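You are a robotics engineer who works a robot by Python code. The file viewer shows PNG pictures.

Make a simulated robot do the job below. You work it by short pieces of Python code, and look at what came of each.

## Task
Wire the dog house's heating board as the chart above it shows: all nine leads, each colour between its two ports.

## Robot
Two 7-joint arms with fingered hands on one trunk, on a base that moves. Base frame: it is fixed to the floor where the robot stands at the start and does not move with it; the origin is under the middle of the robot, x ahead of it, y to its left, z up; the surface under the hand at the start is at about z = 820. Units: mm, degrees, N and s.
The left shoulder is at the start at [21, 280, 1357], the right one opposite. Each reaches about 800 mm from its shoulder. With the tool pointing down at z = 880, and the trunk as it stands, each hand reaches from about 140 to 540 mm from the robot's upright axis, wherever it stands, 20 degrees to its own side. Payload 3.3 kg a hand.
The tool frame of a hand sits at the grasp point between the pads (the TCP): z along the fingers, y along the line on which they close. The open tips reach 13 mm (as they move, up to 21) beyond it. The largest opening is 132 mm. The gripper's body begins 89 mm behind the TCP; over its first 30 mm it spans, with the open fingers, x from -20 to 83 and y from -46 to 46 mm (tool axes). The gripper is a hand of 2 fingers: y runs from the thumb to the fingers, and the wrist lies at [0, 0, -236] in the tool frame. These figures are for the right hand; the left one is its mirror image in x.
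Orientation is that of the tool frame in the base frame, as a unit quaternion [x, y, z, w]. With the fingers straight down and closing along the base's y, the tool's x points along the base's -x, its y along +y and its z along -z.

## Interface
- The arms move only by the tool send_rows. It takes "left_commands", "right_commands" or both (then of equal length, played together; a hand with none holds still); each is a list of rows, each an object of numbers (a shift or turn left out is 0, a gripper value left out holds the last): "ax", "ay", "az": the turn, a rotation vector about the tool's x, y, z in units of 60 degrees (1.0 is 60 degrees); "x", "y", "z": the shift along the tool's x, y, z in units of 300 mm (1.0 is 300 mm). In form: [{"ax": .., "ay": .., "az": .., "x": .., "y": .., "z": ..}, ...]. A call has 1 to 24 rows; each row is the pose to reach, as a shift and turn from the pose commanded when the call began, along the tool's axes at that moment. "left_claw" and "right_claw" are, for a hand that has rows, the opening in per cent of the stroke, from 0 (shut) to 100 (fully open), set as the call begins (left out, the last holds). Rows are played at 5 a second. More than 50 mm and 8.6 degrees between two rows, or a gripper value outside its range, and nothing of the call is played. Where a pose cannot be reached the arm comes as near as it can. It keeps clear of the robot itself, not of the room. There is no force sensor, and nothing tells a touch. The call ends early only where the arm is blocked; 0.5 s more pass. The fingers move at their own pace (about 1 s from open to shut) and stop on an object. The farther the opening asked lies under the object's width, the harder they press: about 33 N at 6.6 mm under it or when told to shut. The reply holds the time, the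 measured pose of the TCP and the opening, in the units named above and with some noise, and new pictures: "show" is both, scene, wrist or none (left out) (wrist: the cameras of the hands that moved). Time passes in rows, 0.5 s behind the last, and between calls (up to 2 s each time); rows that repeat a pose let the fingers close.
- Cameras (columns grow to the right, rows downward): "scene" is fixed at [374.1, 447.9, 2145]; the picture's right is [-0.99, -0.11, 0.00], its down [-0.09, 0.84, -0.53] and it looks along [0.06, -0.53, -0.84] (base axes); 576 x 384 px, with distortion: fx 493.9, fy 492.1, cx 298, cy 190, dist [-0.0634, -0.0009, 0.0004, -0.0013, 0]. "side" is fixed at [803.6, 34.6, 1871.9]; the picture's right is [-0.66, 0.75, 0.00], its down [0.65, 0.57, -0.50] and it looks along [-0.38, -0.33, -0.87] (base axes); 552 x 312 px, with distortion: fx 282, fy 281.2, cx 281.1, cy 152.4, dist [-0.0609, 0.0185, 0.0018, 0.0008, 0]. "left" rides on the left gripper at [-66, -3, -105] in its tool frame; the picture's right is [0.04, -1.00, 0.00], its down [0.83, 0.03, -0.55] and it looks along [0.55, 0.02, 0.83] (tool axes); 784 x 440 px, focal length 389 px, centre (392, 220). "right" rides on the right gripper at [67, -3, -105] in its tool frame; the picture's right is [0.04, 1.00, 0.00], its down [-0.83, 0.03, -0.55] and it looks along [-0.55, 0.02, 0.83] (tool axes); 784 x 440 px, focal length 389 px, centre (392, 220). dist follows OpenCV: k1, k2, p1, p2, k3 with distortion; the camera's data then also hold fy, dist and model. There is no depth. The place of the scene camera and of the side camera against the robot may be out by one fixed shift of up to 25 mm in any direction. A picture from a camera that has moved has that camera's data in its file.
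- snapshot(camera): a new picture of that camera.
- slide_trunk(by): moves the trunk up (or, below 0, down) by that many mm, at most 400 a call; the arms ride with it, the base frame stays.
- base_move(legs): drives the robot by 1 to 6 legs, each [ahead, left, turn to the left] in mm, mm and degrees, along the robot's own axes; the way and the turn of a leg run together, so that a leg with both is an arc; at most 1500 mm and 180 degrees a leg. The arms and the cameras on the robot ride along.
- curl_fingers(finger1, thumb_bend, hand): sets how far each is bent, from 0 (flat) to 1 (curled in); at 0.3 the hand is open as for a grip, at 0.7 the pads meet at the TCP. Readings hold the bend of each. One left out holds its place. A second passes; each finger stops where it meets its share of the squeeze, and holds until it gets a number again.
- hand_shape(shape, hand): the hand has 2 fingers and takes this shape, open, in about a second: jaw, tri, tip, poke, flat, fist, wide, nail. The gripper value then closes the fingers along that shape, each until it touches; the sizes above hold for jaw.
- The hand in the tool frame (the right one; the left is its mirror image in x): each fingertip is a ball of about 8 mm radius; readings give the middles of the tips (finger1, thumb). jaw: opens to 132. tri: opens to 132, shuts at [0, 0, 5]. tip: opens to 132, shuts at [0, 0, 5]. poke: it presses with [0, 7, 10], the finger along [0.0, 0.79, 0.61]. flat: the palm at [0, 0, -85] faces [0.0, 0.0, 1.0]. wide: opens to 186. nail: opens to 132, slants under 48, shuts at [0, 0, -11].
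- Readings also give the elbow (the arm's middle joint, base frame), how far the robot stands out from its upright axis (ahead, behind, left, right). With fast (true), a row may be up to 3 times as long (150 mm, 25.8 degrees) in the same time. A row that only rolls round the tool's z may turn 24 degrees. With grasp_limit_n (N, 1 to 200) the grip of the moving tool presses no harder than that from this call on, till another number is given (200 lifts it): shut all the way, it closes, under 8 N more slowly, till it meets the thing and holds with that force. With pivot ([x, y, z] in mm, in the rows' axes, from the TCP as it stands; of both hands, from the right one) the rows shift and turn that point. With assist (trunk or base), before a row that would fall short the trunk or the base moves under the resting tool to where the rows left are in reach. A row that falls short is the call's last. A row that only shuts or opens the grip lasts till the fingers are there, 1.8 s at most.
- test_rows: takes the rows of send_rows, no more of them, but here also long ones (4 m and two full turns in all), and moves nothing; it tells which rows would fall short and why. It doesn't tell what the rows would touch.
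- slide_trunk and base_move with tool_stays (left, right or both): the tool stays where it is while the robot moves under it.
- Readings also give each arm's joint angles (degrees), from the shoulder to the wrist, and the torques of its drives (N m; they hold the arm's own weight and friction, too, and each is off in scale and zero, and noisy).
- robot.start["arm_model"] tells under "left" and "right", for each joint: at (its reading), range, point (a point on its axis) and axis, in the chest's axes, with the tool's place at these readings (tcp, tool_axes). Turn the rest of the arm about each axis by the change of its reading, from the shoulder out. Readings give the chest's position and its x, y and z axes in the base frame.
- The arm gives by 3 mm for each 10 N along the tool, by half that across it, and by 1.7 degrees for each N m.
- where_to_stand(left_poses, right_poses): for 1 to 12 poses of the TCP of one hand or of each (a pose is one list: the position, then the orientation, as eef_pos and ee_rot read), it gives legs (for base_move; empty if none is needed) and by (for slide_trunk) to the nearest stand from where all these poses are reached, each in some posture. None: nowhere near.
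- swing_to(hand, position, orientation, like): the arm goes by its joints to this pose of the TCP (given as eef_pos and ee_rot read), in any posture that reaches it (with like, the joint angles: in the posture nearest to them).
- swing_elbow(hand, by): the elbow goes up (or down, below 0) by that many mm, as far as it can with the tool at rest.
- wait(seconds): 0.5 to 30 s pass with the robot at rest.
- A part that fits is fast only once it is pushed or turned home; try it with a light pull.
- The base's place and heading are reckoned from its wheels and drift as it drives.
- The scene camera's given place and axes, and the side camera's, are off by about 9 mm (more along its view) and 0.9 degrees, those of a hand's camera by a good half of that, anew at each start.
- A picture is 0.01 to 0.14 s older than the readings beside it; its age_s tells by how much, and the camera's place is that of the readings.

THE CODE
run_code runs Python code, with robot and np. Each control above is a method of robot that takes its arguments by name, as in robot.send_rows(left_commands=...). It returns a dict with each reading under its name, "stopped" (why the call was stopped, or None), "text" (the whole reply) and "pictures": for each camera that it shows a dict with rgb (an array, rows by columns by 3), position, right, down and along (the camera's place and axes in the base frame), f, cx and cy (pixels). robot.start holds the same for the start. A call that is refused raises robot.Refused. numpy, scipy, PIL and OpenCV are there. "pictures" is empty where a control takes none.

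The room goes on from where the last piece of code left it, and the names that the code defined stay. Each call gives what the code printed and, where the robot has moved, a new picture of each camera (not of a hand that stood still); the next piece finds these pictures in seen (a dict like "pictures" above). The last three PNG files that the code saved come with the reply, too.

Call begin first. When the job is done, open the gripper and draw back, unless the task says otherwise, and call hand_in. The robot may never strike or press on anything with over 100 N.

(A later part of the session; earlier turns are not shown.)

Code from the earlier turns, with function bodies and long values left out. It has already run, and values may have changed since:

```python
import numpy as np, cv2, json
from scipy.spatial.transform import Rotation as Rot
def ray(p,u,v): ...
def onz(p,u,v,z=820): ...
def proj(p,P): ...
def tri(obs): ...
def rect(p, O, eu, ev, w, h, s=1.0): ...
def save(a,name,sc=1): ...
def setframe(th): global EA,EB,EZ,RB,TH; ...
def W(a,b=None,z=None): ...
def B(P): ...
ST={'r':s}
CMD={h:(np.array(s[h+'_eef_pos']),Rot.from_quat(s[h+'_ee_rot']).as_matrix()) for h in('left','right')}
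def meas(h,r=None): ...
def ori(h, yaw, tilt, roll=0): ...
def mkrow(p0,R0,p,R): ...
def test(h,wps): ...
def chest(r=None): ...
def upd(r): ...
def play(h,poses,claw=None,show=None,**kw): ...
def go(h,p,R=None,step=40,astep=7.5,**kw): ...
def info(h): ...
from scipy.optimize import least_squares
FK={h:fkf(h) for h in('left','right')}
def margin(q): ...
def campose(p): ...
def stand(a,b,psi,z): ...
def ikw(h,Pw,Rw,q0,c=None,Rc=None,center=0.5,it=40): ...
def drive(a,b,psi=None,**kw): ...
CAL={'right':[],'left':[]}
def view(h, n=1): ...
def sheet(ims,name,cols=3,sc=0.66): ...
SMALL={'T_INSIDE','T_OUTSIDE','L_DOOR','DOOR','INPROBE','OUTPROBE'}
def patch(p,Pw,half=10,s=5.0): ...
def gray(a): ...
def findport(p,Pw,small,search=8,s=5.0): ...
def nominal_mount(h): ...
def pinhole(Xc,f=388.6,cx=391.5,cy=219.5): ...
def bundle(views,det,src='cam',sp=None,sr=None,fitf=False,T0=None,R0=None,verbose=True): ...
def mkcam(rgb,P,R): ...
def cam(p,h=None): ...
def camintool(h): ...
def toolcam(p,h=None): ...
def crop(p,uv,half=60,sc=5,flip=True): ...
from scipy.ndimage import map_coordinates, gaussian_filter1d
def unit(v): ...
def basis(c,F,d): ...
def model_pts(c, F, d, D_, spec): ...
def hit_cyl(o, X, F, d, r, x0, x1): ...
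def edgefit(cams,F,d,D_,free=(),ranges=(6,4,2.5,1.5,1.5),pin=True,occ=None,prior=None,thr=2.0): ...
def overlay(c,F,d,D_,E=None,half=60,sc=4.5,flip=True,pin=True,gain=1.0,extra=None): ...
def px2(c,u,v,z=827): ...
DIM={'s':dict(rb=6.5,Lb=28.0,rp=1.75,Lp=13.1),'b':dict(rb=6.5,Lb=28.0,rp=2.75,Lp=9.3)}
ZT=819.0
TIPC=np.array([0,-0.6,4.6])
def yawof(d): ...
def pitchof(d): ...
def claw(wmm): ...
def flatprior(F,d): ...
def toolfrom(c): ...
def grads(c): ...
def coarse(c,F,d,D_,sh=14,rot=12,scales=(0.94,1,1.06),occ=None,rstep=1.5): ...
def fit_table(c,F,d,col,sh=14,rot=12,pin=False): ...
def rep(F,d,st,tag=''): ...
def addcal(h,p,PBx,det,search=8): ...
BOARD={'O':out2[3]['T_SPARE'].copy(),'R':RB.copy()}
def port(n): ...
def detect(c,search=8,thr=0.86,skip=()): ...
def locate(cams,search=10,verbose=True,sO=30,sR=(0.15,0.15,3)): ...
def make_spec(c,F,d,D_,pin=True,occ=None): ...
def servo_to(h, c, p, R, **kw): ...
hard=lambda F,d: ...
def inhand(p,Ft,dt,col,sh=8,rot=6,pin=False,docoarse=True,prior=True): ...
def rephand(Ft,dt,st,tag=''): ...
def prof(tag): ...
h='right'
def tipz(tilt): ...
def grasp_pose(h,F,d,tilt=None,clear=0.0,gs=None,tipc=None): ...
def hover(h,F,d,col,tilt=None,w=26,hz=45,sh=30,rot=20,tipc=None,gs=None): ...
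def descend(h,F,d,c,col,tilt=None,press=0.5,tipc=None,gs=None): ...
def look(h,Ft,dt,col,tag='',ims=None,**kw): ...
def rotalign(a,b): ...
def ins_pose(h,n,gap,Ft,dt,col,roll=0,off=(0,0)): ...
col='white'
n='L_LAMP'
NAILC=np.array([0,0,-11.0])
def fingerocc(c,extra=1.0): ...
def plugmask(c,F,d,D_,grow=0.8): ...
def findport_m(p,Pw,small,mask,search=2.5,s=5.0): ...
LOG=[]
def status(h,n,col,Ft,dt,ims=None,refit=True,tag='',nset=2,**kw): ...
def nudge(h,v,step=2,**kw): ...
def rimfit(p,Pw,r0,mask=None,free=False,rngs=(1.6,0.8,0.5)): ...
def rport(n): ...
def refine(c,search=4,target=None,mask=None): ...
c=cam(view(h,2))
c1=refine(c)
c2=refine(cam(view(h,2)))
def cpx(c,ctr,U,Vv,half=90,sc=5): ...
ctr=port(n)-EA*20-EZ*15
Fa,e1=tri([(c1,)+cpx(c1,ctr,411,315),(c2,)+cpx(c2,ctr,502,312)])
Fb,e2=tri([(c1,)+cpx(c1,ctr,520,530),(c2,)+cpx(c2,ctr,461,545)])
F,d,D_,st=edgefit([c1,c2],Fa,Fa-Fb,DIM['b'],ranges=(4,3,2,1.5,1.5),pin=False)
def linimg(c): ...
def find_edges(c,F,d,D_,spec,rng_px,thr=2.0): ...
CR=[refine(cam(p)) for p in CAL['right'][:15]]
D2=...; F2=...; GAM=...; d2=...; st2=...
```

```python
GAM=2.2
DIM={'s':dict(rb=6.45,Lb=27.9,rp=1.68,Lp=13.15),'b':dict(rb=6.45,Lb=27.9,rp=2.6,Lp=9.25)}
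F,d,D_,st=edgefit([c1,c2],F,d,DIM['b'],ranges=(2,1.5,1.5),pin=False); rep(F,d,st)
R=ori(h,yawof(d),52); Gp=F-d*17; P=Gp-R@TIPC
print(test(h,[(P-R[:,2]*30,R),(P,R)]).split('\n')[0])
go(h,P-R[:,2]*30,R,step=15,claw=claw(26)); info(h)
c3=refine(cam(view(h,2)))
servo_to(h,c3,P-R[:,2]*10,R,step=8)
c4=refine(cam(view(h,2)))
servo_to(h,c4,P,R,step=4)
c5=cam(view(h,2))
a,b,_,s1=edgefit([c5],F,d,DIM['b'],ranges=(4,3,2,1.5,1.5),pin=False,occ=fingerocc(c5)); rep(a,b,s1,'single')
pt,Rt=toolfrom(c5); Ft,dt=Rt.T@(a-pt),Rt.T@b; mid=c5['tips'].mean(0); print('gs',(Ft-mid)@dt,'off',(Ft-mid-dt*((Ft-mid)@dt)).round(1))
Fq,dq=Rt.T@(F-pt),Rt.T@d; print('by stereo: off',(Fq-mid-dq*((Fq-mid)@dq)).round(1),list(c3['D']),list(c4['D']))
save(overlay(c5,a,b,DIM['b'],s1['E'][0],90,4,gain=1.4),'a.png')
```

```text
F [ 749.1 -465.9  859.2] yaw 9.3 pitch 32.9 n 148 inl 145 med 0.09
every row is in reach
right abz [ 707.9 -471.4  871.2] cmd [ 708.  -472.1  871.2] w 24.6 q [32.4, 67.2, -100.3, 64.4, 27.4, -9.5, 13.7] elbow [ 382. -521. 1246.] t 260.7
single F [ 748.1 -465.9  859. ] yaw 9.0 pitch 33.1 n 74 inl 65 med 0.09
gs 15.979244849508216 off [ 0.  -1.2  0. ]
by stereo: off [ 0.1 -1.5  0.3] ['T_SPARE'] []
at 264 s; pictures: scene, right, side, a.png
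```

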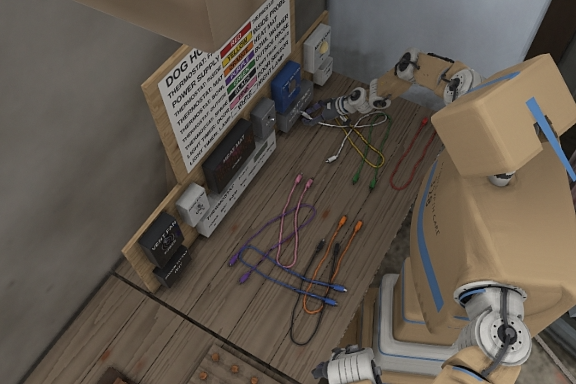

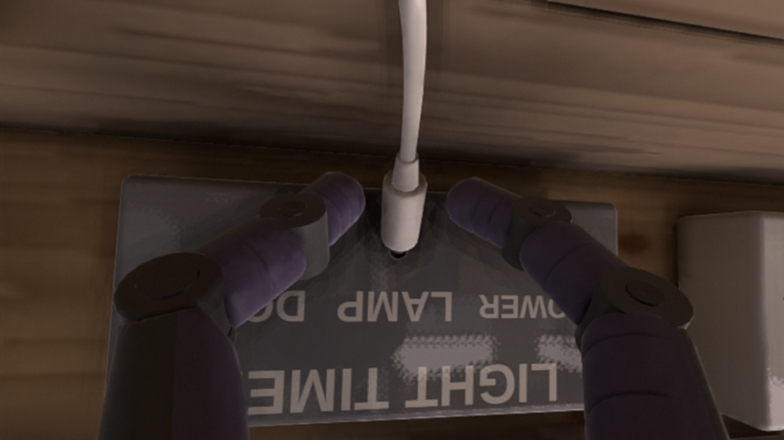

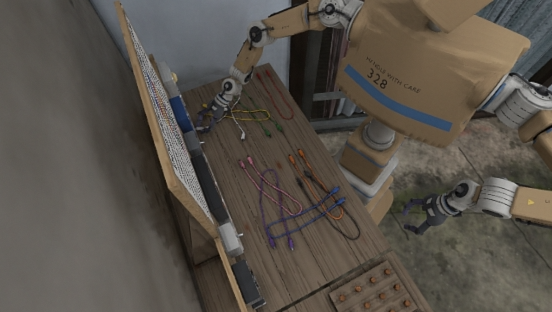

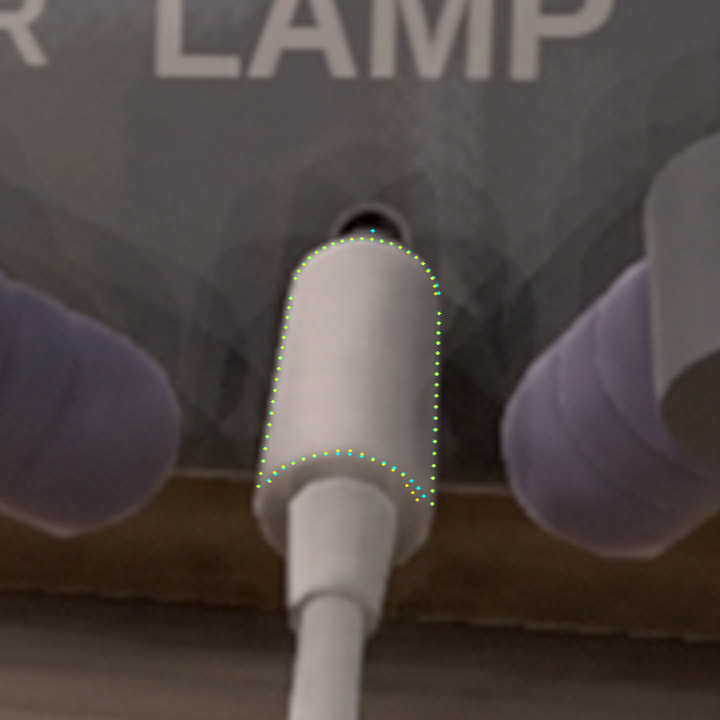

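```python
go(h,CMD[h][0]+CMD[h][1]@np.array([0,-0.8,0]))
ims=[]
r=play(h,[CMD[h]]*8,claw=0,grasp_limit_n=6); print(r['right_width'],r['right_fingertips'])
Ft,dt,p=look(h,Ft,dt,col,'6N',ims,sh=6,rot=4)
r=play(h,[CMD[h]]*5,claw=0,grasp_limit_n=25); print(r['right_width'],r['right_fingertips'])
Ft,dt,p=look(h,Ft,dt,col,'25N',ims,sh=4,rot=3)
go(h,CMD[h][0]+W(-12,0,0),step=4)
P,R=ins_pose(h,n,14,Ft,dt,col); go(h,P,R,step=6,astep=4)
Ft,dt,c,e,ax=status(h,n,col,Ft,dt,ims,docoarse=True,sh=4,rot=3)
P,R=ins_pose(h,n,7,Ft,dt,col); servo_to(h,c,P,R,step=3)
Ft,dt,c,e,ax=status(h,n,col,Ft,dt,ims)
sheet(ims,'a.png',3,1)
```

```text
8.7 [[-0.6, 12.6, 6.0], [0.9, -12.4, 5.3]]
6N Ft [-15.48   0.2    9.5 ] tilt 22.0 side -2.1 gs 15.9 off [-0.9  0.7 -2.1] n 60 inl 47 med 0.09 w 8.7
8.6 [[-0.2, 12.3, 4.8], [-0.3, -10.7, 3.7]]
25N Ft [-15.9    0.39   8.77] tilt 22.1 side -1.5 gs 16.2 off [-0.6  0.  -1.6] n 55 inl 47 med 0.08 w 8.6
  hand Ft [-15.79   0.33   7.53] tilt 19.9 side -1.7 gs 15.7 off [-0.8  0.  -2.1] n 54 inl 44 med 0.12 w 8.8
 TIP (in,left,up) [-13.66   0.43  -0.31] yaw 0.0 pitch 2.0 ['L_LAMP'] (0.96, 45) k [-0.5 -0.4 -0.6] res 1.0 cmd-meas [-0.9 -0.4  1.7]
  hand Ft [-15.53   0.35   7.01] tilt 19.7 side -1.4 gs 15.3 off [-0.9 -0.1 -2.4] n 55 inl 47 med 0.12 w 8.7
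 TIP (in,left,up) [-6.9  -0.05  1.66] yaw 0.2 pitch 0.5 ['L_LAMP'] (0.97, 26) k [-0.3 -1.4  0. ] res 2.3 cmd-meas [-1.4 -0.4  0.6]
at 274 s; pictures: scene, right, side, a.png
```

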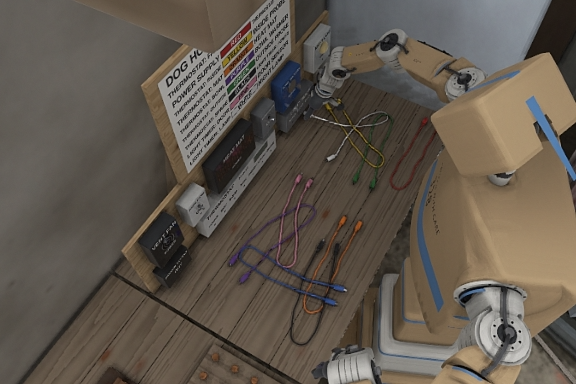

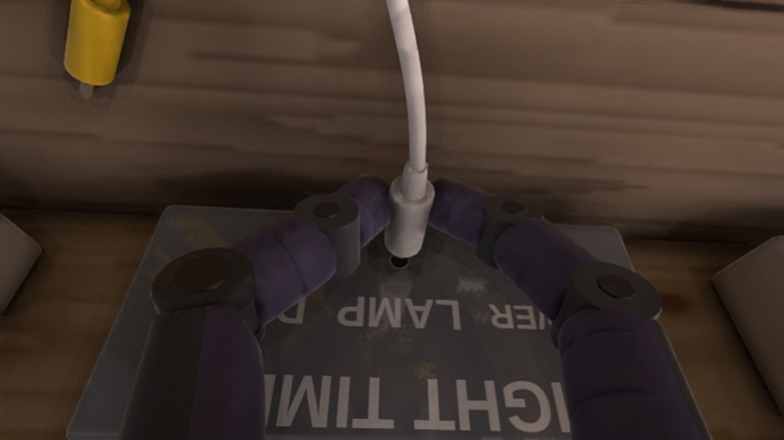

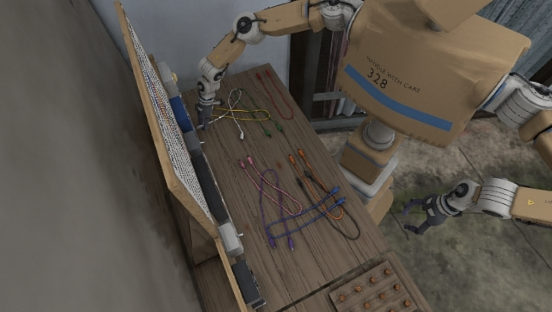

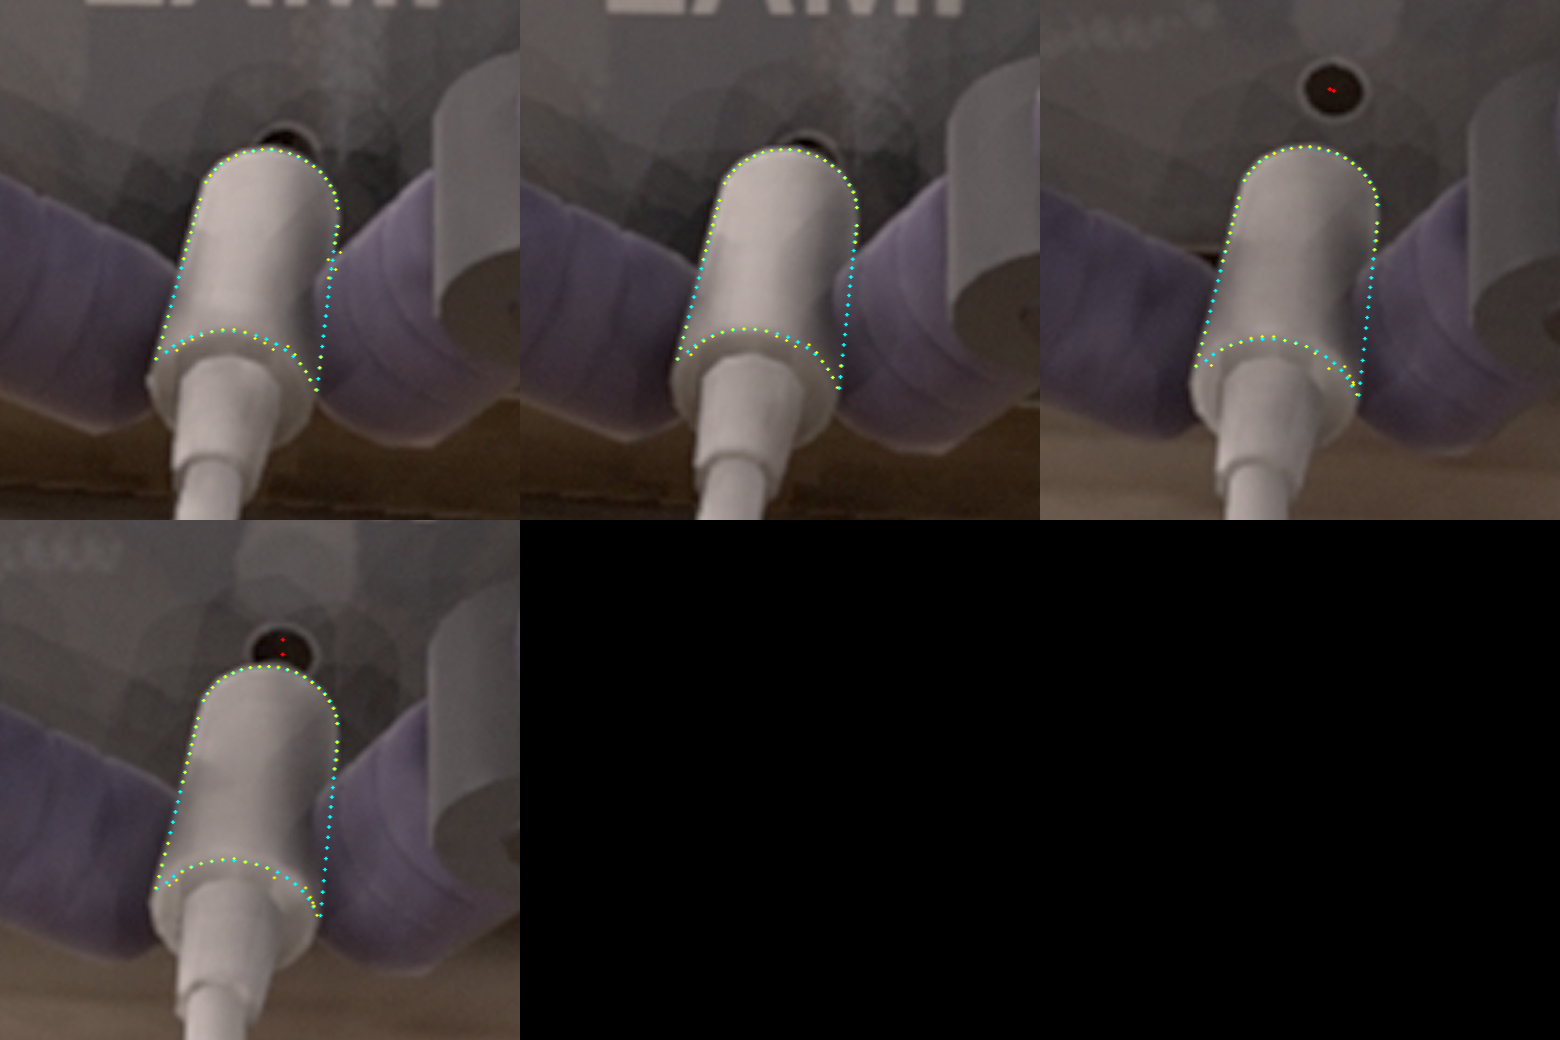

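```python
def bandp(a):
    g=np.log(gray(a)+8); return cv2.GaussianBlur(g,(0,0),1.2)-cv2.GaussianBlur(g,(0,0),7)
def bpatch(c,Pw,hy,hz,s=4.0):
    ey,ez=BOARD['R'][:,1],BOARD['R'][:,2]; return rect(c,Pw+ey*hy+ez*hz,-ey,-ez,2*hy+1/s,2*hz+1/s,s)
REF={}
def setref(c,n):
    REF.clear(); REF['n']=n; REF['p']=[]
    for y in(-11,0,11):
        X=port(n)+BOARD['R']@np.array([0,y,20.]); REF['p'].append((X,bandp(bpatch(c,X,9,11))[12:-12,12:-12].copy()))
def track(c,n):
    out=[]
    if REF.get('n')!=n: return out
    for X,t in REF['p']:
        g=bandp(bpatch(c,X,12,14))[12:-12,12:-12]; sc=cv2.matchTemplate(g,t,cv2.TM_CCOEFF_NORMED); i,j=np.unravel_index(sc.argmax(),sc.shape)
        if sc[i,j]<0.8 or not(0<i<sc.shape[0]-1 and 0<j<sc.shape[1]-1): continue
        di=0.5*(sc[i-1,j]-sc[i+1,j])/(sc[i-1,j]-2*sc[i,j]+sc[i+1,j]); dj=0.5*(sc[i,j-1]-sc[i,j+1])/(sc[i,j-1]-2*sc[i,j]+sc[i,j+1])
        out.append((X,proj(c,X+BOARD['R']@np.array([0,3-(j+dj)/4,3-(i+di)/4]))[0]))
    return out
def refine(c,search=4,target=None,mask=None):
    D=detect(c,search,skip=(target,)); P,Rc=campose(c); sc=None; T=[]
    if target:
        T=track(c,target)
        with np.errstate(invalid='ignore'): dd=findport_m(c,port(target),target in SMALL,mask,3.0)
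        X0=dd[2] if dd and dd[1]>0.6 else port(target)
        rf=rimfit(c,X0,rport(target),mask)
        sc=(round(dd[1],2) if dd else None,rf[1] if rf else None,len(T))
        if rf and rf[1]>=(30 if T else 16): D[target]=rf[0]
    Xs=np.array([port(n) for n in D]+[t[0] for t in T]); U=np.array(list(D.values())+[t[1] for t in T])
    def res(k):
        r=[k[:3]/0.6,k[3:]/0.07]
        if len(Xs):
            Xc=(Xs-P-k[:3])@(Rot.from_rotvec(k[3:],degrees=True).as_matrix()@Rc); r.append((pinhole(Xc)-U).ravel()/0.15)
        return np.concatenate(r)
    o=least_squares(res,np.zeros(6),loss='soft_l1',f_scale=3); k=o.x
    c2=dict(c); c2.update(mkcam(c['rgb'],P+k[:3],Rot.from_rotvec(k[3:],degrees=True).as_matrix()@Rc)); c2['D']=D; c2['k']=k; c2['res']=float(np.abs(o.fun).max()); c2['sc']=sc
    return c2
cr=refine(cam(LOG[-2]),target=n,mask=plugmask(toolcam(LOG[-2]),Ft,dt,DIM['b'])); setref(cr,n)
ims=[]
Ft,dt,c,e,ax=status(h,n,col,Ft,dt,ims,nset=1)
for goal in(-4,-1.5,1.5,4):
    nudge(h,[goal-e[0] if goal<2 else 2.5,-e[1]*0.8,-e[2]*0.8] if goal<2 else [2.5,0,0],step=1.5)
    Ft,dt,c,e,ax=status(h,n,col,Ft,dt,ims,nset=1); print('   ',ST['r']['right_joint torques'])
    if max(abs(e[1]),abs(e[2]))>1.2 and goal>-2: break
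sheet(ims,'a.png',3,1)
```

```text
hand Ft [-15.54   0.35   7.02] tilt 19.7 side -1.4 gs 15.3 off [-0.9 -0.1 -2.4] n 53 inl 46 med 0.11 w 8.7
 TIP (in,left,up) [-6.67 -0.05  1.54] yaw 0.1 pitch 0.5 [] (0.97, 25, 3) k [-0.1 -1.5 -0.1] res 2.4 cmd-meas [-1.6 -0.4  0.7]
  hand Ft [-15.7    0.38   7.1 ] tilt 19.5 side -1.5 gs 15.5 off [-0.8 -0.  -2.3] n 55 inl 47 med 0.09 w 8.7
 TIP (in,left,up) [-4.85  0.14 -0.54] yaw 0.1 pitch 0.7 [] (0.91, 27, 3) k [-0.  -1.9  0.1] res 3.1 cmd-meas [-0.6 -0.5  1.6]
    [10.39, 6.32, 3.17, -1.22, 0.59, -0.07, 0.07]
  hand Ft [-15.15   0.36   6.4 ] tilt 19.8 side -1.1 gs 14.7 off [-1.  -0.2 -2.9] n 59 inl 48 med 0.15 w 8.7
 TIP (in,left,up) [-2.29  0.51  1.28] yaw 0.6 pitch 0.4 [] (0.34, None, 3) k [ 0.4 -0.8  0.4] res 1.4 cmd-meas [-0.6 -0.9  0.6]
    [10.78, 5.83, 2.98, -1.66, 0.6, -0.14, -0.03]
at 277 s; pictures: scene, right, side, a.png
```

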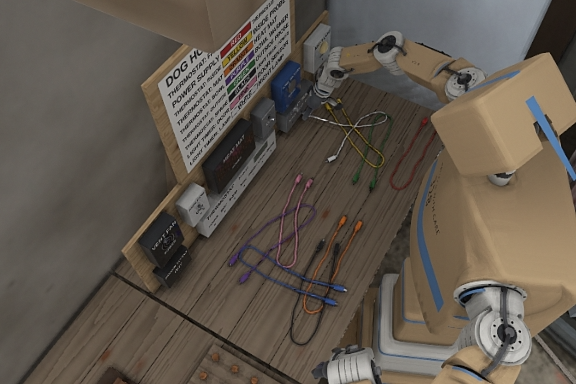

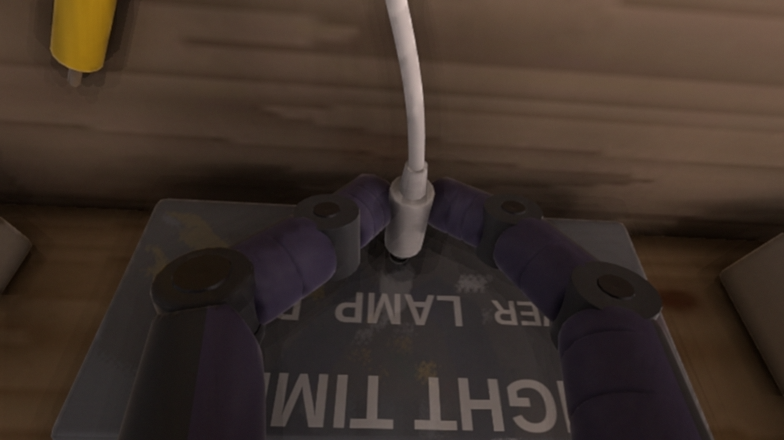

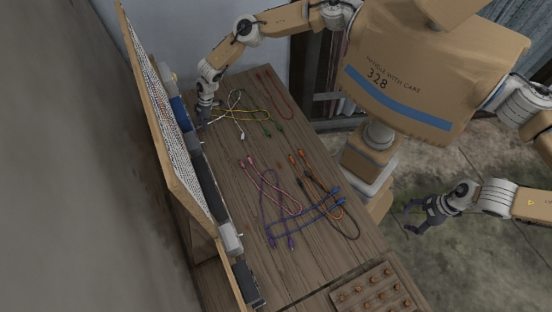

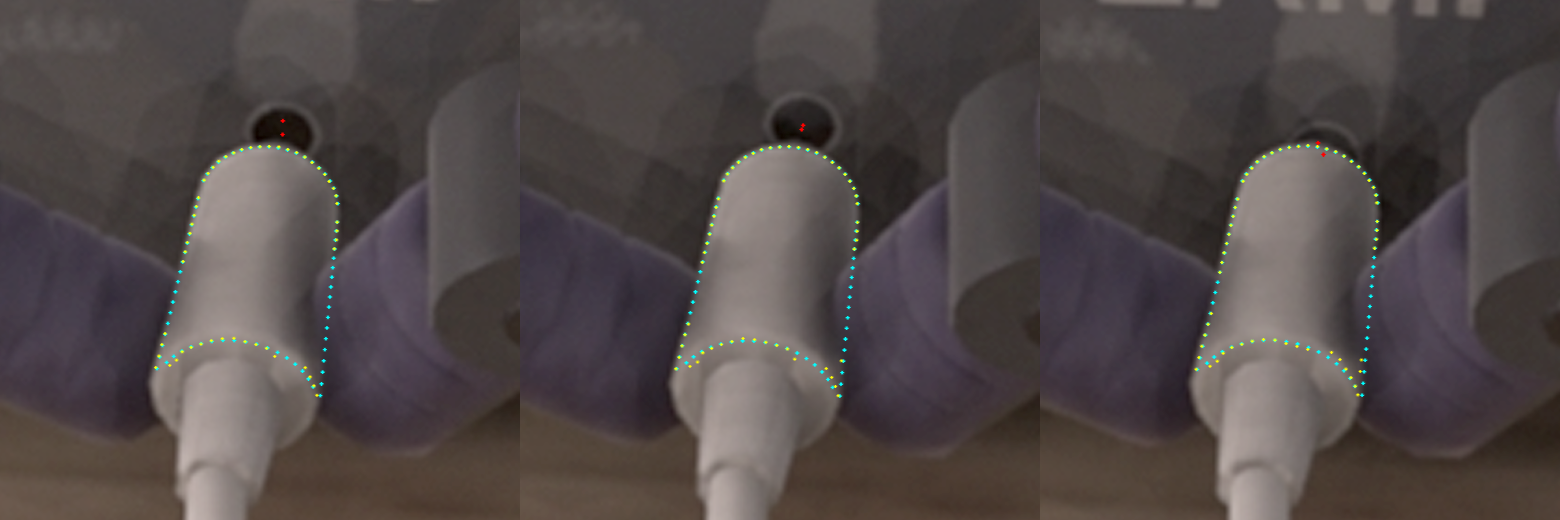

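```python
ims=[]
for k in range(3):
    nudge(h,[0.3,-e[1]*0.5,-(e[2]-0.2)*0.4],step=1.5)
    Ft,dt,c,e,ax=status(h,n,col,Ft,dt,None,nset=1)
    if max(abs(e[1]),abs(e[2]-0.2))<0.5: break
for k in range(5):
    nudge(h,[2,0,0],step=1)
    Ft,dt,c,e,ax=status(h,n,col,Ft,dt,ims,nset=1,docoarse=True,sh=5,rot=3); print('   ',ST['r']['right_joint torques'])
    if (CMD[h][0]-toolfrom(c)[0])@EA>1.5 or pitchof(toolfrom(c)[1]@dt)>6 or pitchof(toolfrom(c)[1]@dt)<-6: break
sheet(ims,'a.png',3,1)
```

```text
hand Ft [-15.34   0.36   6.61] tilt 19.6 side -1.3 gs 15.0 off [-0.9 -0.1 -2.7] n 56 inl 47 med 0.14 w 8.7
 TIP (in,left,up) [-1.77  0.54  0.02] yaw 0.4 pitch 0.6 [] (0.87, 20, 3) k [ 0.5 -0.3  0.5] res 0.9 cmd-meas [-0.6 -1.3  1.3]
  hand Ft [-15.76   0.39   7.08] tilt 19.3 side -1.5 gs 15.6 off [-0.8  0.  -2.3] n 55 inl 47 med 0.12 w 8.7
 TIP (in,left,up) [-1.21  0.46 -0.22] yaw 0.1 pitch 0.9 [] (0.88, 19, 3) k [ 0.5 -0.3  0.5] res 0.9 cmd-meas [-0.3 -1.4  1.4]
  hand Ft [-15.9    0.94   6.69] tilt 21.8 side -1.9 gs 15.4 off [-1.3  1.8 -3.1] n 52 inl 41 med 0.13 w 8.0
 TIP (in,left,up) [-0.14 -0.06  0.63] yaw -0.4 pitch -1.8 [] (0.38, None, 3) k [ 0.4 -0.3  0.1] res 0.9 cmd-meas [ 0.6 -0.5  0.5]
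    [11.6, 6.09, 3.17, -1.89, 0.75, -0.03, -0.03]
  hand Ft [-16.63   0.04   3.43] tilt 20.3 side -6.5 gs 14.7 off [-2.9  4.5 -6.3] n 57 inl 31 med 0.32 w 0.1
 TIP (in,left,up) [ 2.78 -1.12  3.31] yaw -4.8 pitch -0.3 [] (None, None, 3) k [0.6 0.2 1.7] res 2.8 cmd-meas [-0.7 -1.   1.3]
    [11.36, 5.89, 2.81, -1.63, 0.53, -0.12, 0.04]
  hand Ft [-10.75   0.78  -4.25] tilt 27.5 side -8.6 gs 5.3 off [ -6.4   3.5 -11.2] n 49 inl 27 med 0.44 w 0.1
 TIP (in,left,up) [-4.29 -1.1   7.87] yaw -7.0 pitch -7.4 [] (None, None, 3) k [ 0.2 -1.4 -0.3] res 2.4 cmd-meas [ 0.1 -0.9  0.9]
    [11.92, 5.51, 3.1, -2.19, 0.81, -0.13, 0.03]
at 284 s; pictures: scene, right, side, a.png
```

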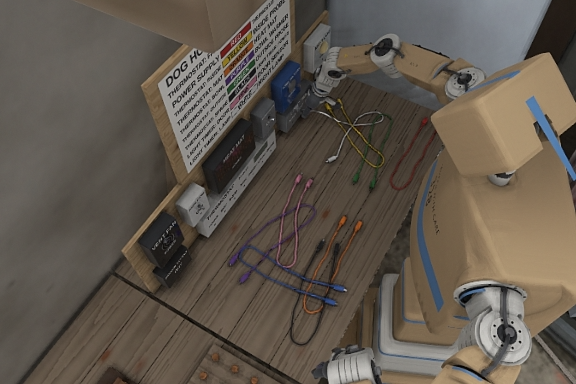

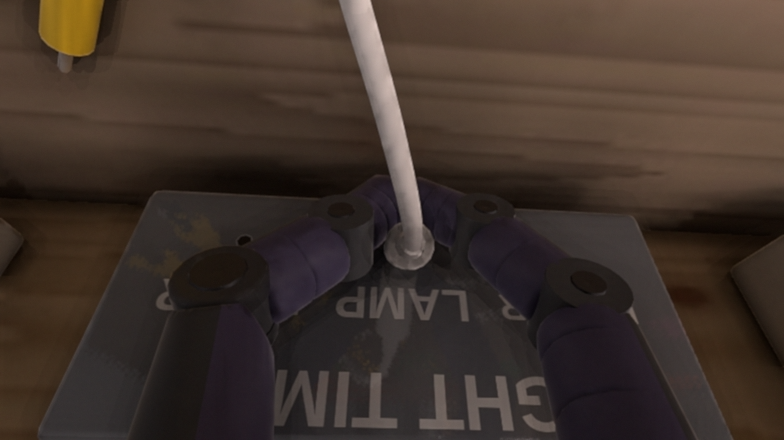

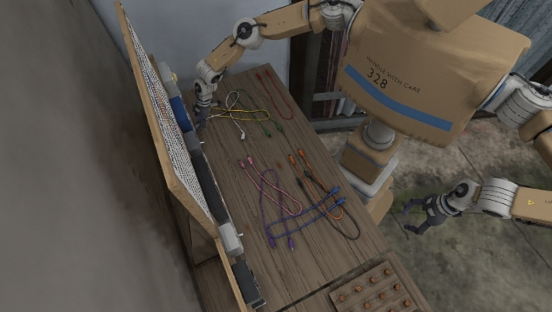

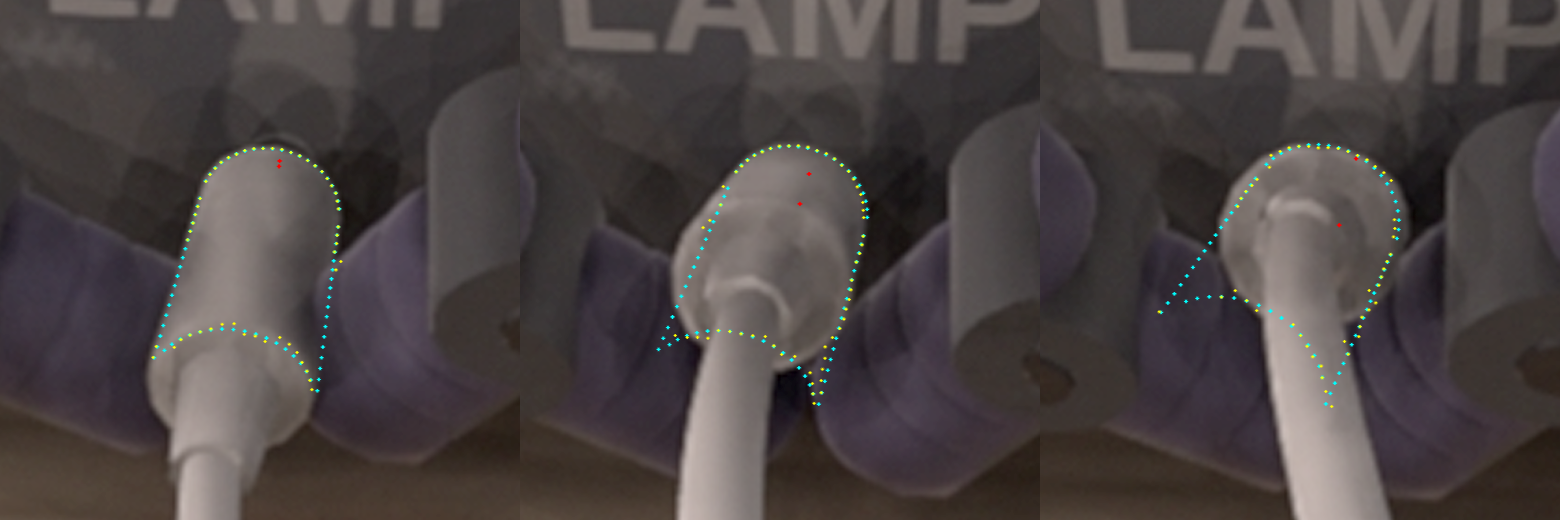

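```python
ims=[]
for k in range(6):
    nudge(h,[0,0,-2.2],step=1.2)
    c=refine(cam(view(h,1)),target=n,mask=np.full((440,784),255,np.uint8)); LOG.append(c)
    uv=proj(c,port(n))[0]; a=crop(c,uv+[0,-25],70,3.715,False); a=np.clip(255*(a/255.)**0.7,0,255).astype(np.uint8).copy(); cv2.circle(a,(260,int(95*3.715)),2,(255,0,0),-1); ims.append(a[::-1,::-1][:520,:520])
    print(B(toolfrom(c)[0]-port(n)).round(1),c['sc'],ST['r']['right_joint torques'])
sheet(ims,'a.png',3,1)
```

```text
[-21.7  -0.5  -0.9] (None, None, 3) [11.15, 5.96, 2.8, -2.05, 0.57, -0.08, 0.03]
[-21.6  -1.2  -2.8] (None, None, 3) [10.81, 5.88, 2.81, -2.03, 0.67, -0.06, 0.01]
[-21.1  -1.5  -4.9] (None, None, 3) [11.73, 6.19, 2.56, -2.31, 0.59, -0.11, 0.06]
[-22.1  -1.5  -7.2] (None, None, 3) [11.25, 6.46, 2.59, -2.3, 0.55, -0.17, 0.01]
[-21.4  -0.2  -9.3] (None, None, 3) [11.14, 6.63, 2.53, -2.1, 0.57, -0.23, 0.0]
[-21.5  -0.  -11.8] (None, None, 3) [11.07, 6.4, 2.36, -2.38, 0.52, -0.09, -0.01]
at 291 s; pictures: scene, right, side, a.png
```

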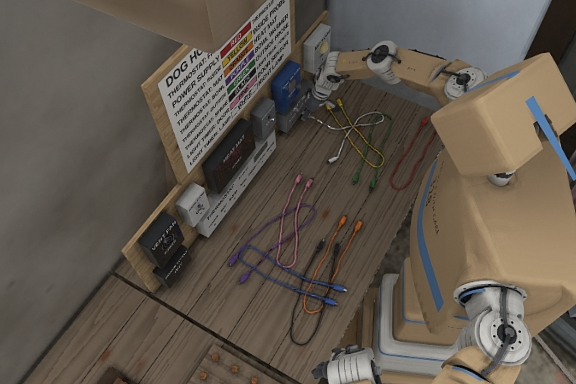

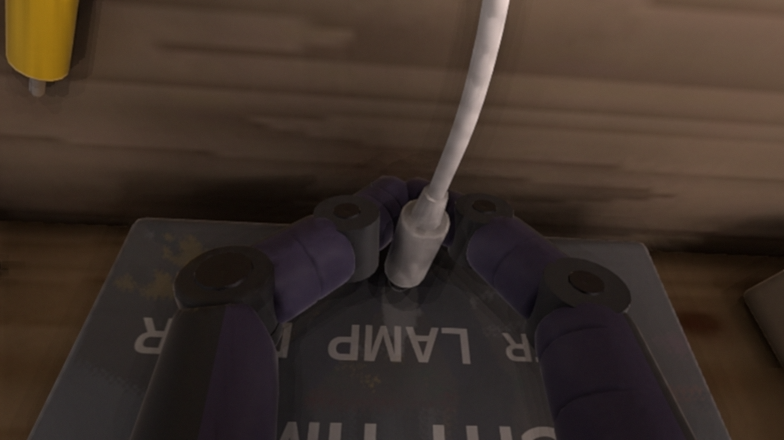

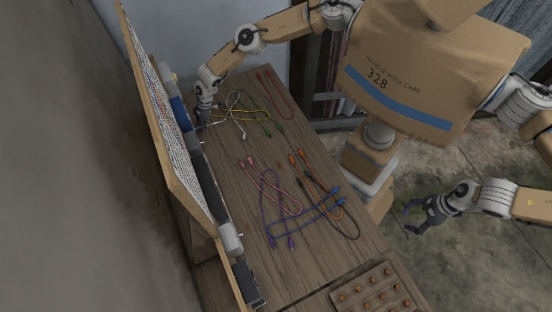

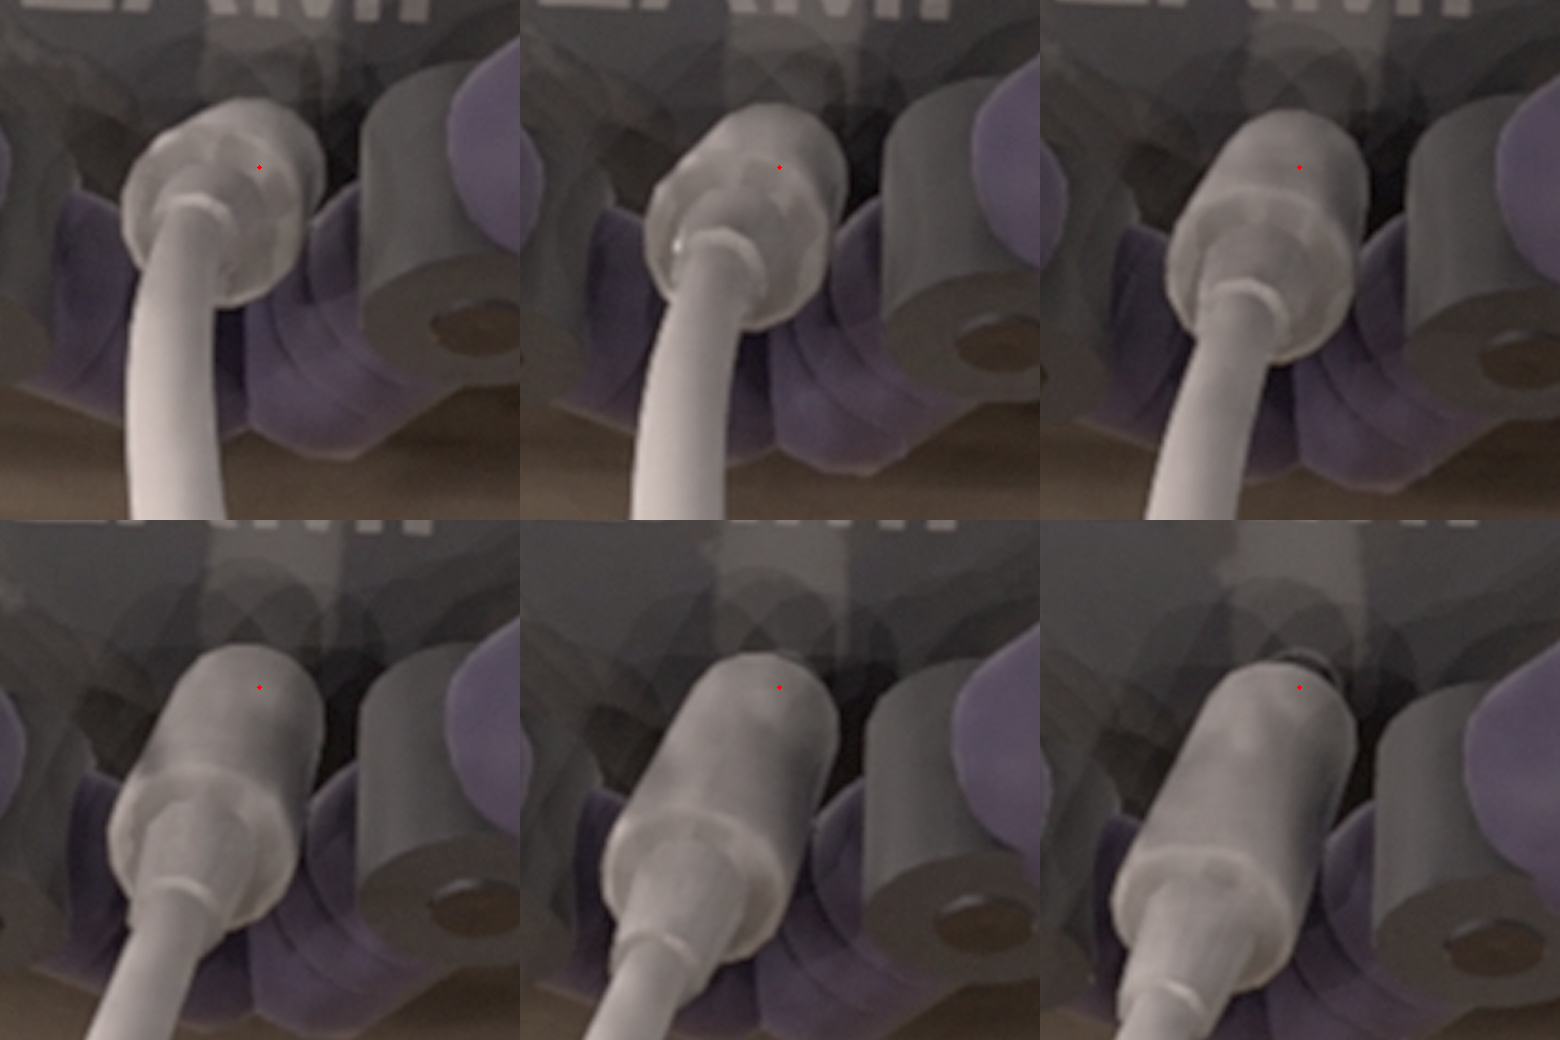

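```python
ims=[]
for cc,(yw,pt_) in zip(LOG[-3:],((-8,-12),(-9,-5),(-10,0))):
    d0=W(np.cos(np.radians(yw))*np.cos(np.radians(pt_)),np.sin(np.radians(yw))*np.cos(np.radians(pt_)),np.sin(np.radians(pt_))); F0=port(n)-d0*8.8
    (a,b),sco=coarse(cc,F0,d0,DIM['b'],8,12,(0.85,0.92,1,1.08,1.16)); o=cc['position']; Fa=o+ray(cc,*a)[1]*np.linalg.norm(F0-o); Fb=o+ray(cc,*b)[1]*np.linalg.norm(F0-d0*28-o)
    a,b,_,s1=edgefit([cc],Fa,Fa-Fb,DIM['b'],ranges=(4,3,2,1.5,1.5),pin=False); rep(a,b,s1); print('   tip',B(a+b*9.25-port(n)).round(2),'ball centre',B(a+b*6.5-port(n)).round(2))
    ims.append(overlay(cc,a,b,DIM['b'],s1['E'][0],70,3.715,gain=1.4)[:520,:520])
sheet(ims,'a.png',3,1)
```

```text
F [ 745.5 -465.1  867.1] yaw -1.3 pitch -9.3 n 67 inl 52 med 0.15
   tip [-1.82 -0.4   1.33] ball centre [-4.53 -0.33  1.77]
 F [ 746.4 -464.4  865.8] yaw -5.0 pitch -4.7 n 70 inl 57 med 0.12
   tip [-0.84 -0.31  0.76] ball centre [-3.57 -0.07  0.99]
 F [ 746.8 -464.1  864.7] yaw -4.8 pitch -1.3 n 72 inl 58 med 0.10
   tip [-0.43  0.02  0.18] ball centre [-3.17  0.25  0.24]
at 291 s; pictures: a.png
```

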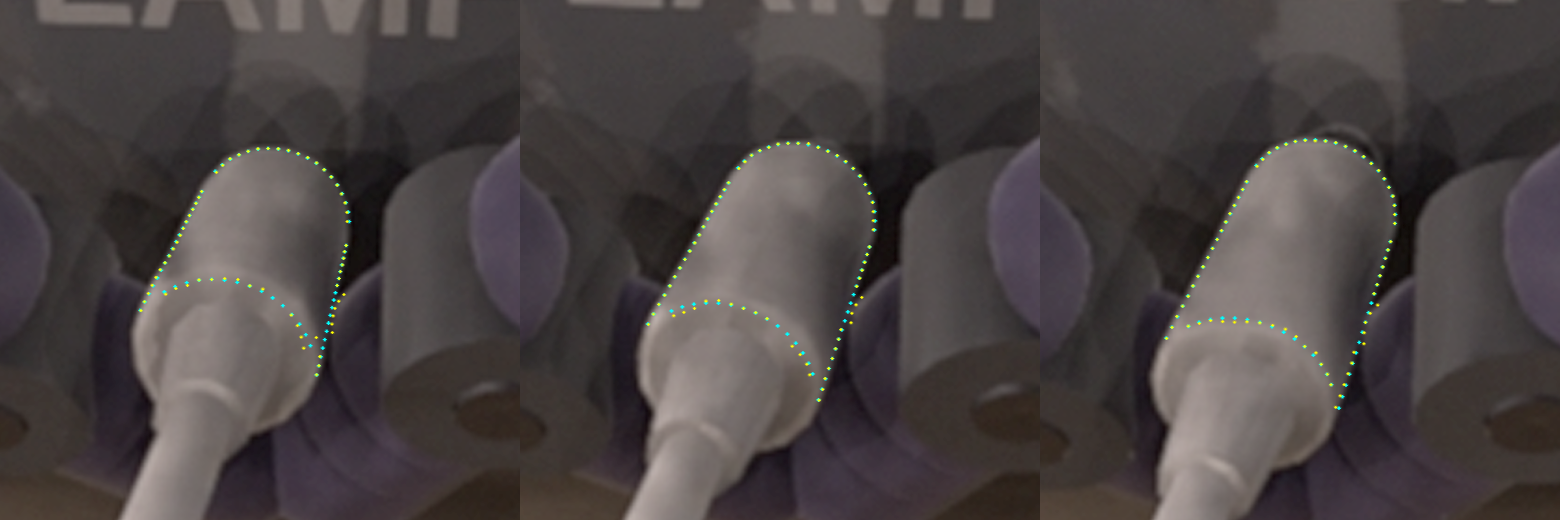

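```python
play(h,[CMD[h]]*4,claw=claw(26))
go(h,CMD[h][0]+W(-15,0,35),step=8)
c=refine(cam(view(h,1))); save(crop(c,proj(c,port(n)-EA*20-EZ*15)[0],70,5),'a.png')
go(h,W(690,-330,880),ori(h,0,20),step=25,claw=0,grasp_limit_n=10)
def jac(h,q=None):
    q=np.array(ST['r'][h+'_joint angles']) if q is None else q; c_,Rc=chest(); p,T,pts,ax=FK[h](q)
    return (Rc@np.cross(ax,p-pts).T)/1000,Rc@ax.T
go(h,W(690,-330,840),step=10)
T=[]
for z in list(np.arange(838,828.9,-1.0))+[831,833,835,837,839]:
    go(h,W(690,-330,z)); p=view(h,1); c=refine(cam(p)); tq=np.array(ST['r'][h+'_joint torques']); T.append(tq); J,_=jac(h)
    f=np.linalg.lstsq(J.T/np.array([1,1,1,1,.3,.3,.3])[:,None],(tq-T[0])/np.array([1,1,1,1,.3,.3,.3]),rcond=None)[0]
    print(z,B(toolfrom(c)[0]).round(1),B(toolfrom(cam(p))[0]).round(1),len(c['D']),tq,'F',B(f).round(1),p['tips'][:,2])
go(h,W(690,-330,880),step=10)
```

```text
838.0 [ 688.3 -328.3  837.7] [ 687.8 -328.   837.8] 2 [ 1.206e+01  4.950e+00  4.170e+00 -2.500e-01  4.700e-01 -2.000e-01
  1.000e-02] F [0. 0. 0.] [4.9 5.7]
837.0 [ 689.  -328.8  836.8] [ 689.6 -328.7  836.4] 2 [11.47  4.58  4.3  -0.26  0.45 -0.16  0.03] F [ 0.5  0.2 -1.7] [4.9 5.7]
836.0 [ 689.1 -328.6  835.6] [ 689.1 -328.4  834.9] 2 [ 1.125e+01  4.810e+00  3.850e+00 -4.000e-01  2.900e-01 -1.200e-01
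  1.000e-02] F [ 0.  -0.1 -1.8] [4.9 5.5]
835.0 [ 689.3 -328.9  835.5] [ 689.4 -328.8  834.8] 2 [10.66  3.82  3.64 -0.2   0.42  0.   -0.02] F [ 1.3  0.7 -5.3] [4.9 4.8]
834.0 [ 689.3 -328.8  835.4] [ 689.4 -328.6  834.7] 2 [ 1.042e+01  3.020e+00  3.530e+00  2.100e-01  1.900e-01  2.500e-01
 -1.000e-02] F [-0.2  1.4 -4.8] [4.9 4.8]
833.0 [ 689.4 -328.9  835.3] [ 689.4 -328.8  834.7] 2 [ 9.92  3.57  3.42 -0.15  0.29  0.14  0.02] F [ 1.2  0.9 -6.9] [4.9 4.8]
832.0 [ 689.4 -328.8  835.4] [ 690.3 -328.3  835.4] 2 [8.92 2.59 2.97 0.05 0.24 0.19 0.01] F [  2.2   1.4 -10.8] [4.9 4.8]
831.0 [ 689.4 -328.8  835.4] [ 690.3 -328.3  835.4] 2 [ 9.09  2.7   2.9  -0.26  0.34  0.23  0.03] F [  2.7   1.4 -11.1] [4.9 4.8]
830.0 [ 689.4 -328.7  835.3] [ 690.3 -328.4  835.3] 2 [7.65 1.53 2.16 0.16 0.19 0.56 0.03] F [  3.    2.3 -15.6] [4.9 4.8]
OFF 6.1 0.3 169]
right_width: 0.1
right_shape: jaw
right_bend: [0.7, 0.7]
right_fingertips: [[-0.5, 6.8, 4.9], [0.7, -3.9, 4.8]]
right_joint angles: [58.5, 49.4, -98.7, 64.2, -35.4, -16.7, 34.8]
right_joint torques: [8.68, 1.38, 2.82, -0.19, 0.66, 0.54, -0.01]
right_elbow: [258.4, -570.6, 1249.9]
right joints allow a turn about the tool's z of: [360.0, -230.0]
trunk travel left (down, up): [-647.0, 114.0]
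robot x, y, heading: [55.9, -90.2, 0.1]
stands out: [465.0, 311.0, 588.0, 546.0]
chest position: [62.8, -88.0, 1364.0]
chest axes: [[1.0, -0.0003, -0.0035], [0.0003, 1.0, -0.0008], [0.0035, 0.0008, 1.0]]
OFF 6.1 0.3  0.169]
right_width: 0.1
right_shape: jaw
right_bend: [0.7, 0.7]
right_fingertips: [[-0.5, 6.8, 4.9], [0.7, -3.9, 4.8]]
right_joint angles: [58.5, 49.4, -98.7, 64.1, -35.4, -16.7, 34.7]
right_joint torques: [8.26, 1.05, 2.7, -0.09, 0.63, 0.5, 0.01]
right_elbow: [259.5, -571.1, 1252.7]
right joints allow a turn about the tool's z of: [360.0, -230.0]
trunk travel left (down, up): [-647.0, 114.0]
robot x, y, heading: [55.9, -90.2, 0.1]
stands out: [465.0, 311.0, 588.0, 546.0]
chest position: [62.7, -88.0, 1364.0]
chest axes: [[1.0, -0.0003, -0.0034], [0.0003, 1.0, -0.0008], [0.0034, 0.0008, 1.0]]
829.0 [ 689.5 -328.7  835.3] [ 690.4 -328.3  835.2] 2 [ 8.26  1.05  2.7  -0.09  0.63  0.5   0.01] F [  4.9   2.9 -16.6] [4.9 4.8]
831 [ 689.5 -328.7  835.3] [ 690.3 -328.2  835.3] 2 [ 8.5   2.98  2.66 -0.11  0.57  0.31 -0.03] F [  4.1   1.6 -13.8] [4.9 4.8]
833 [ 689.8 -328.4  835.3] [ 690.3 -327.2  834.7] 2 [ 9.75  2.81  3.63 -0.49  0.73  0.15  0.  ] F [  4.    1.7 -10.8] [4.9 4.8]
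835 [ 689.9 -328.5  835.5] [ 690.4 -327.3  834.8] 2 [ 1.058e+01  4.570e+00  3.740e+00 -5.500e-01  5.100e-01 -4.000e-02
  1.000e-02] F [ 1.8  0.3 -5.4] [4.9 4.8]
837 [ 690.  -329.5  838.1] [ 689.8 -327.9  838. ] 2 [11.55  3.9   4.14 -0.48  0.46 -0.12  0.06] F [ 0.9  0.6 -2.8] [4.9 4.8]
839 [ 690.  -328.9  839.3] [ 691.  -328.2  839.4] 2 [11.5   3.9   4.16 -0.51  0.48 -0.16 -0.04] F [ 1.1  0.5 -3.1] [4.9 4.8]
at 311 s; pictures: scene, right, side, a.png
```

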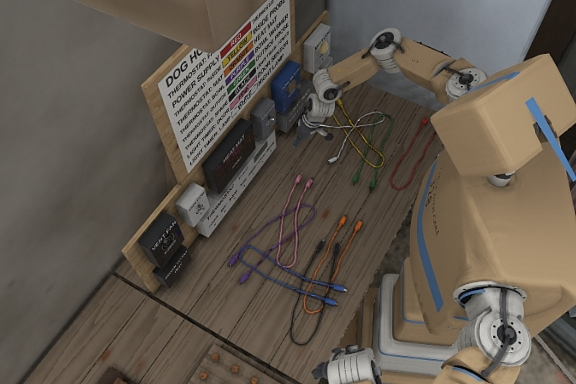

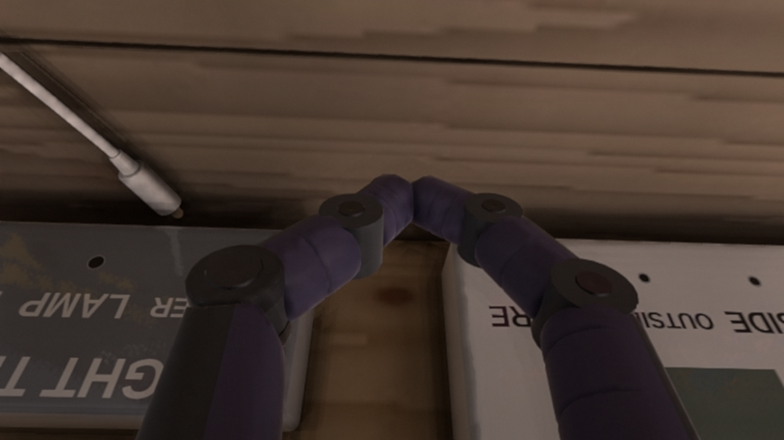

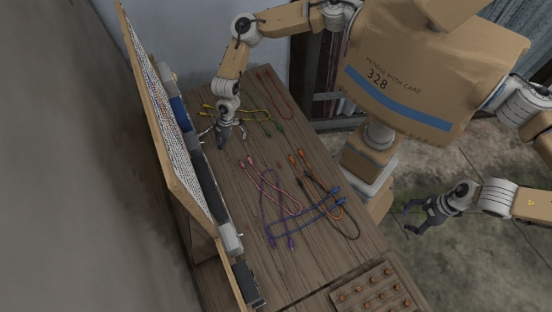

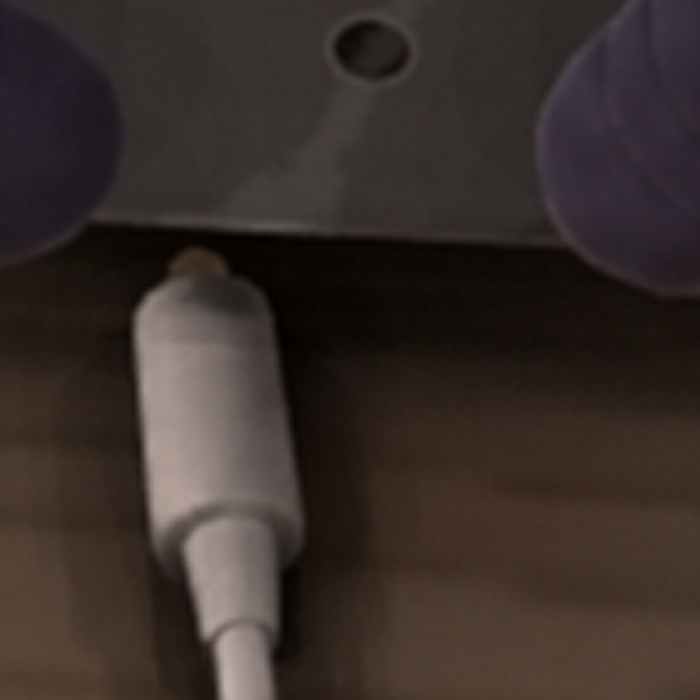

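```python
def play(h,poses,claw=None,show=None,tol=7,**kw):
    r=None
    for i in range(0,len(poses),24):
        ch=poses[i:i+24]; p0,R0=CMD[h]
        a={h+'_commands':[mkrow(p0,R0,p,R) for p,R in ch]}
        if claw is not None and i==0: a[h+'_claw']=float(claw)
        if show and i+24>=len(poses): a['show']=show
        a.update(kw)
        r=upd(robot.send_rows(**a))
        CMD[h]=ch[-1]
        pm,Rm=meas(h); e=np.linalg.norm(pm-ch[-1][0]); ea=np.degrees(Rot.from_matrix(Rm.T@ch[-1][1]).magnitude())
        if r.get('stopped') or e>tol or ea>3:
            extra=[l for l in r['text'].split('\n') if not l.startswith(('left_','right_','chest','stands','robot x','trunk','clock'))]
            print('OFF',round(e,1),round(ea,1),extra); ST['bad']=True
            if r.get('stopped') or e>12 or ea>5: raise RuntimeError('move fell short')
    return r
c=cam(view(h,1)); F=onz(c,170,205,ZT+6.5); d=unit(F-onz(c,130,168,ZT+6.5)); F,d,st=fit_table(c,F,d,'white',12,12); rep(F,d,st)
go(h,W(660,-400,885),step=20,claw=claw(30),grasp_limit_n=200)
upd(robot.hand_shape(shape='nail',hand=h))
play(h,[CMD[h]]*5,claw=claw(23))
G,R=grasp_pose(h,F,d,28,35,tipc=NAILC); go(h,G-EA*20,R)
F,d,c,im=hover(h,F,d,'white',tilt=28,w=23,hz=25,tipc=NAILC,sh=12,rot=6); save(im,'a.png')
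```

```text
F [ 762.9 -446.6  826.6] yaw 14.3 pitch 0.3 n 73 inl 65 med 0.07
hover F [ 762.3 -447.7  826.5] yaw 13.2 pitch 1.6 n 74 inl 67 med 0.09
at 320 s; pictures: scene, right, side, a.png
```

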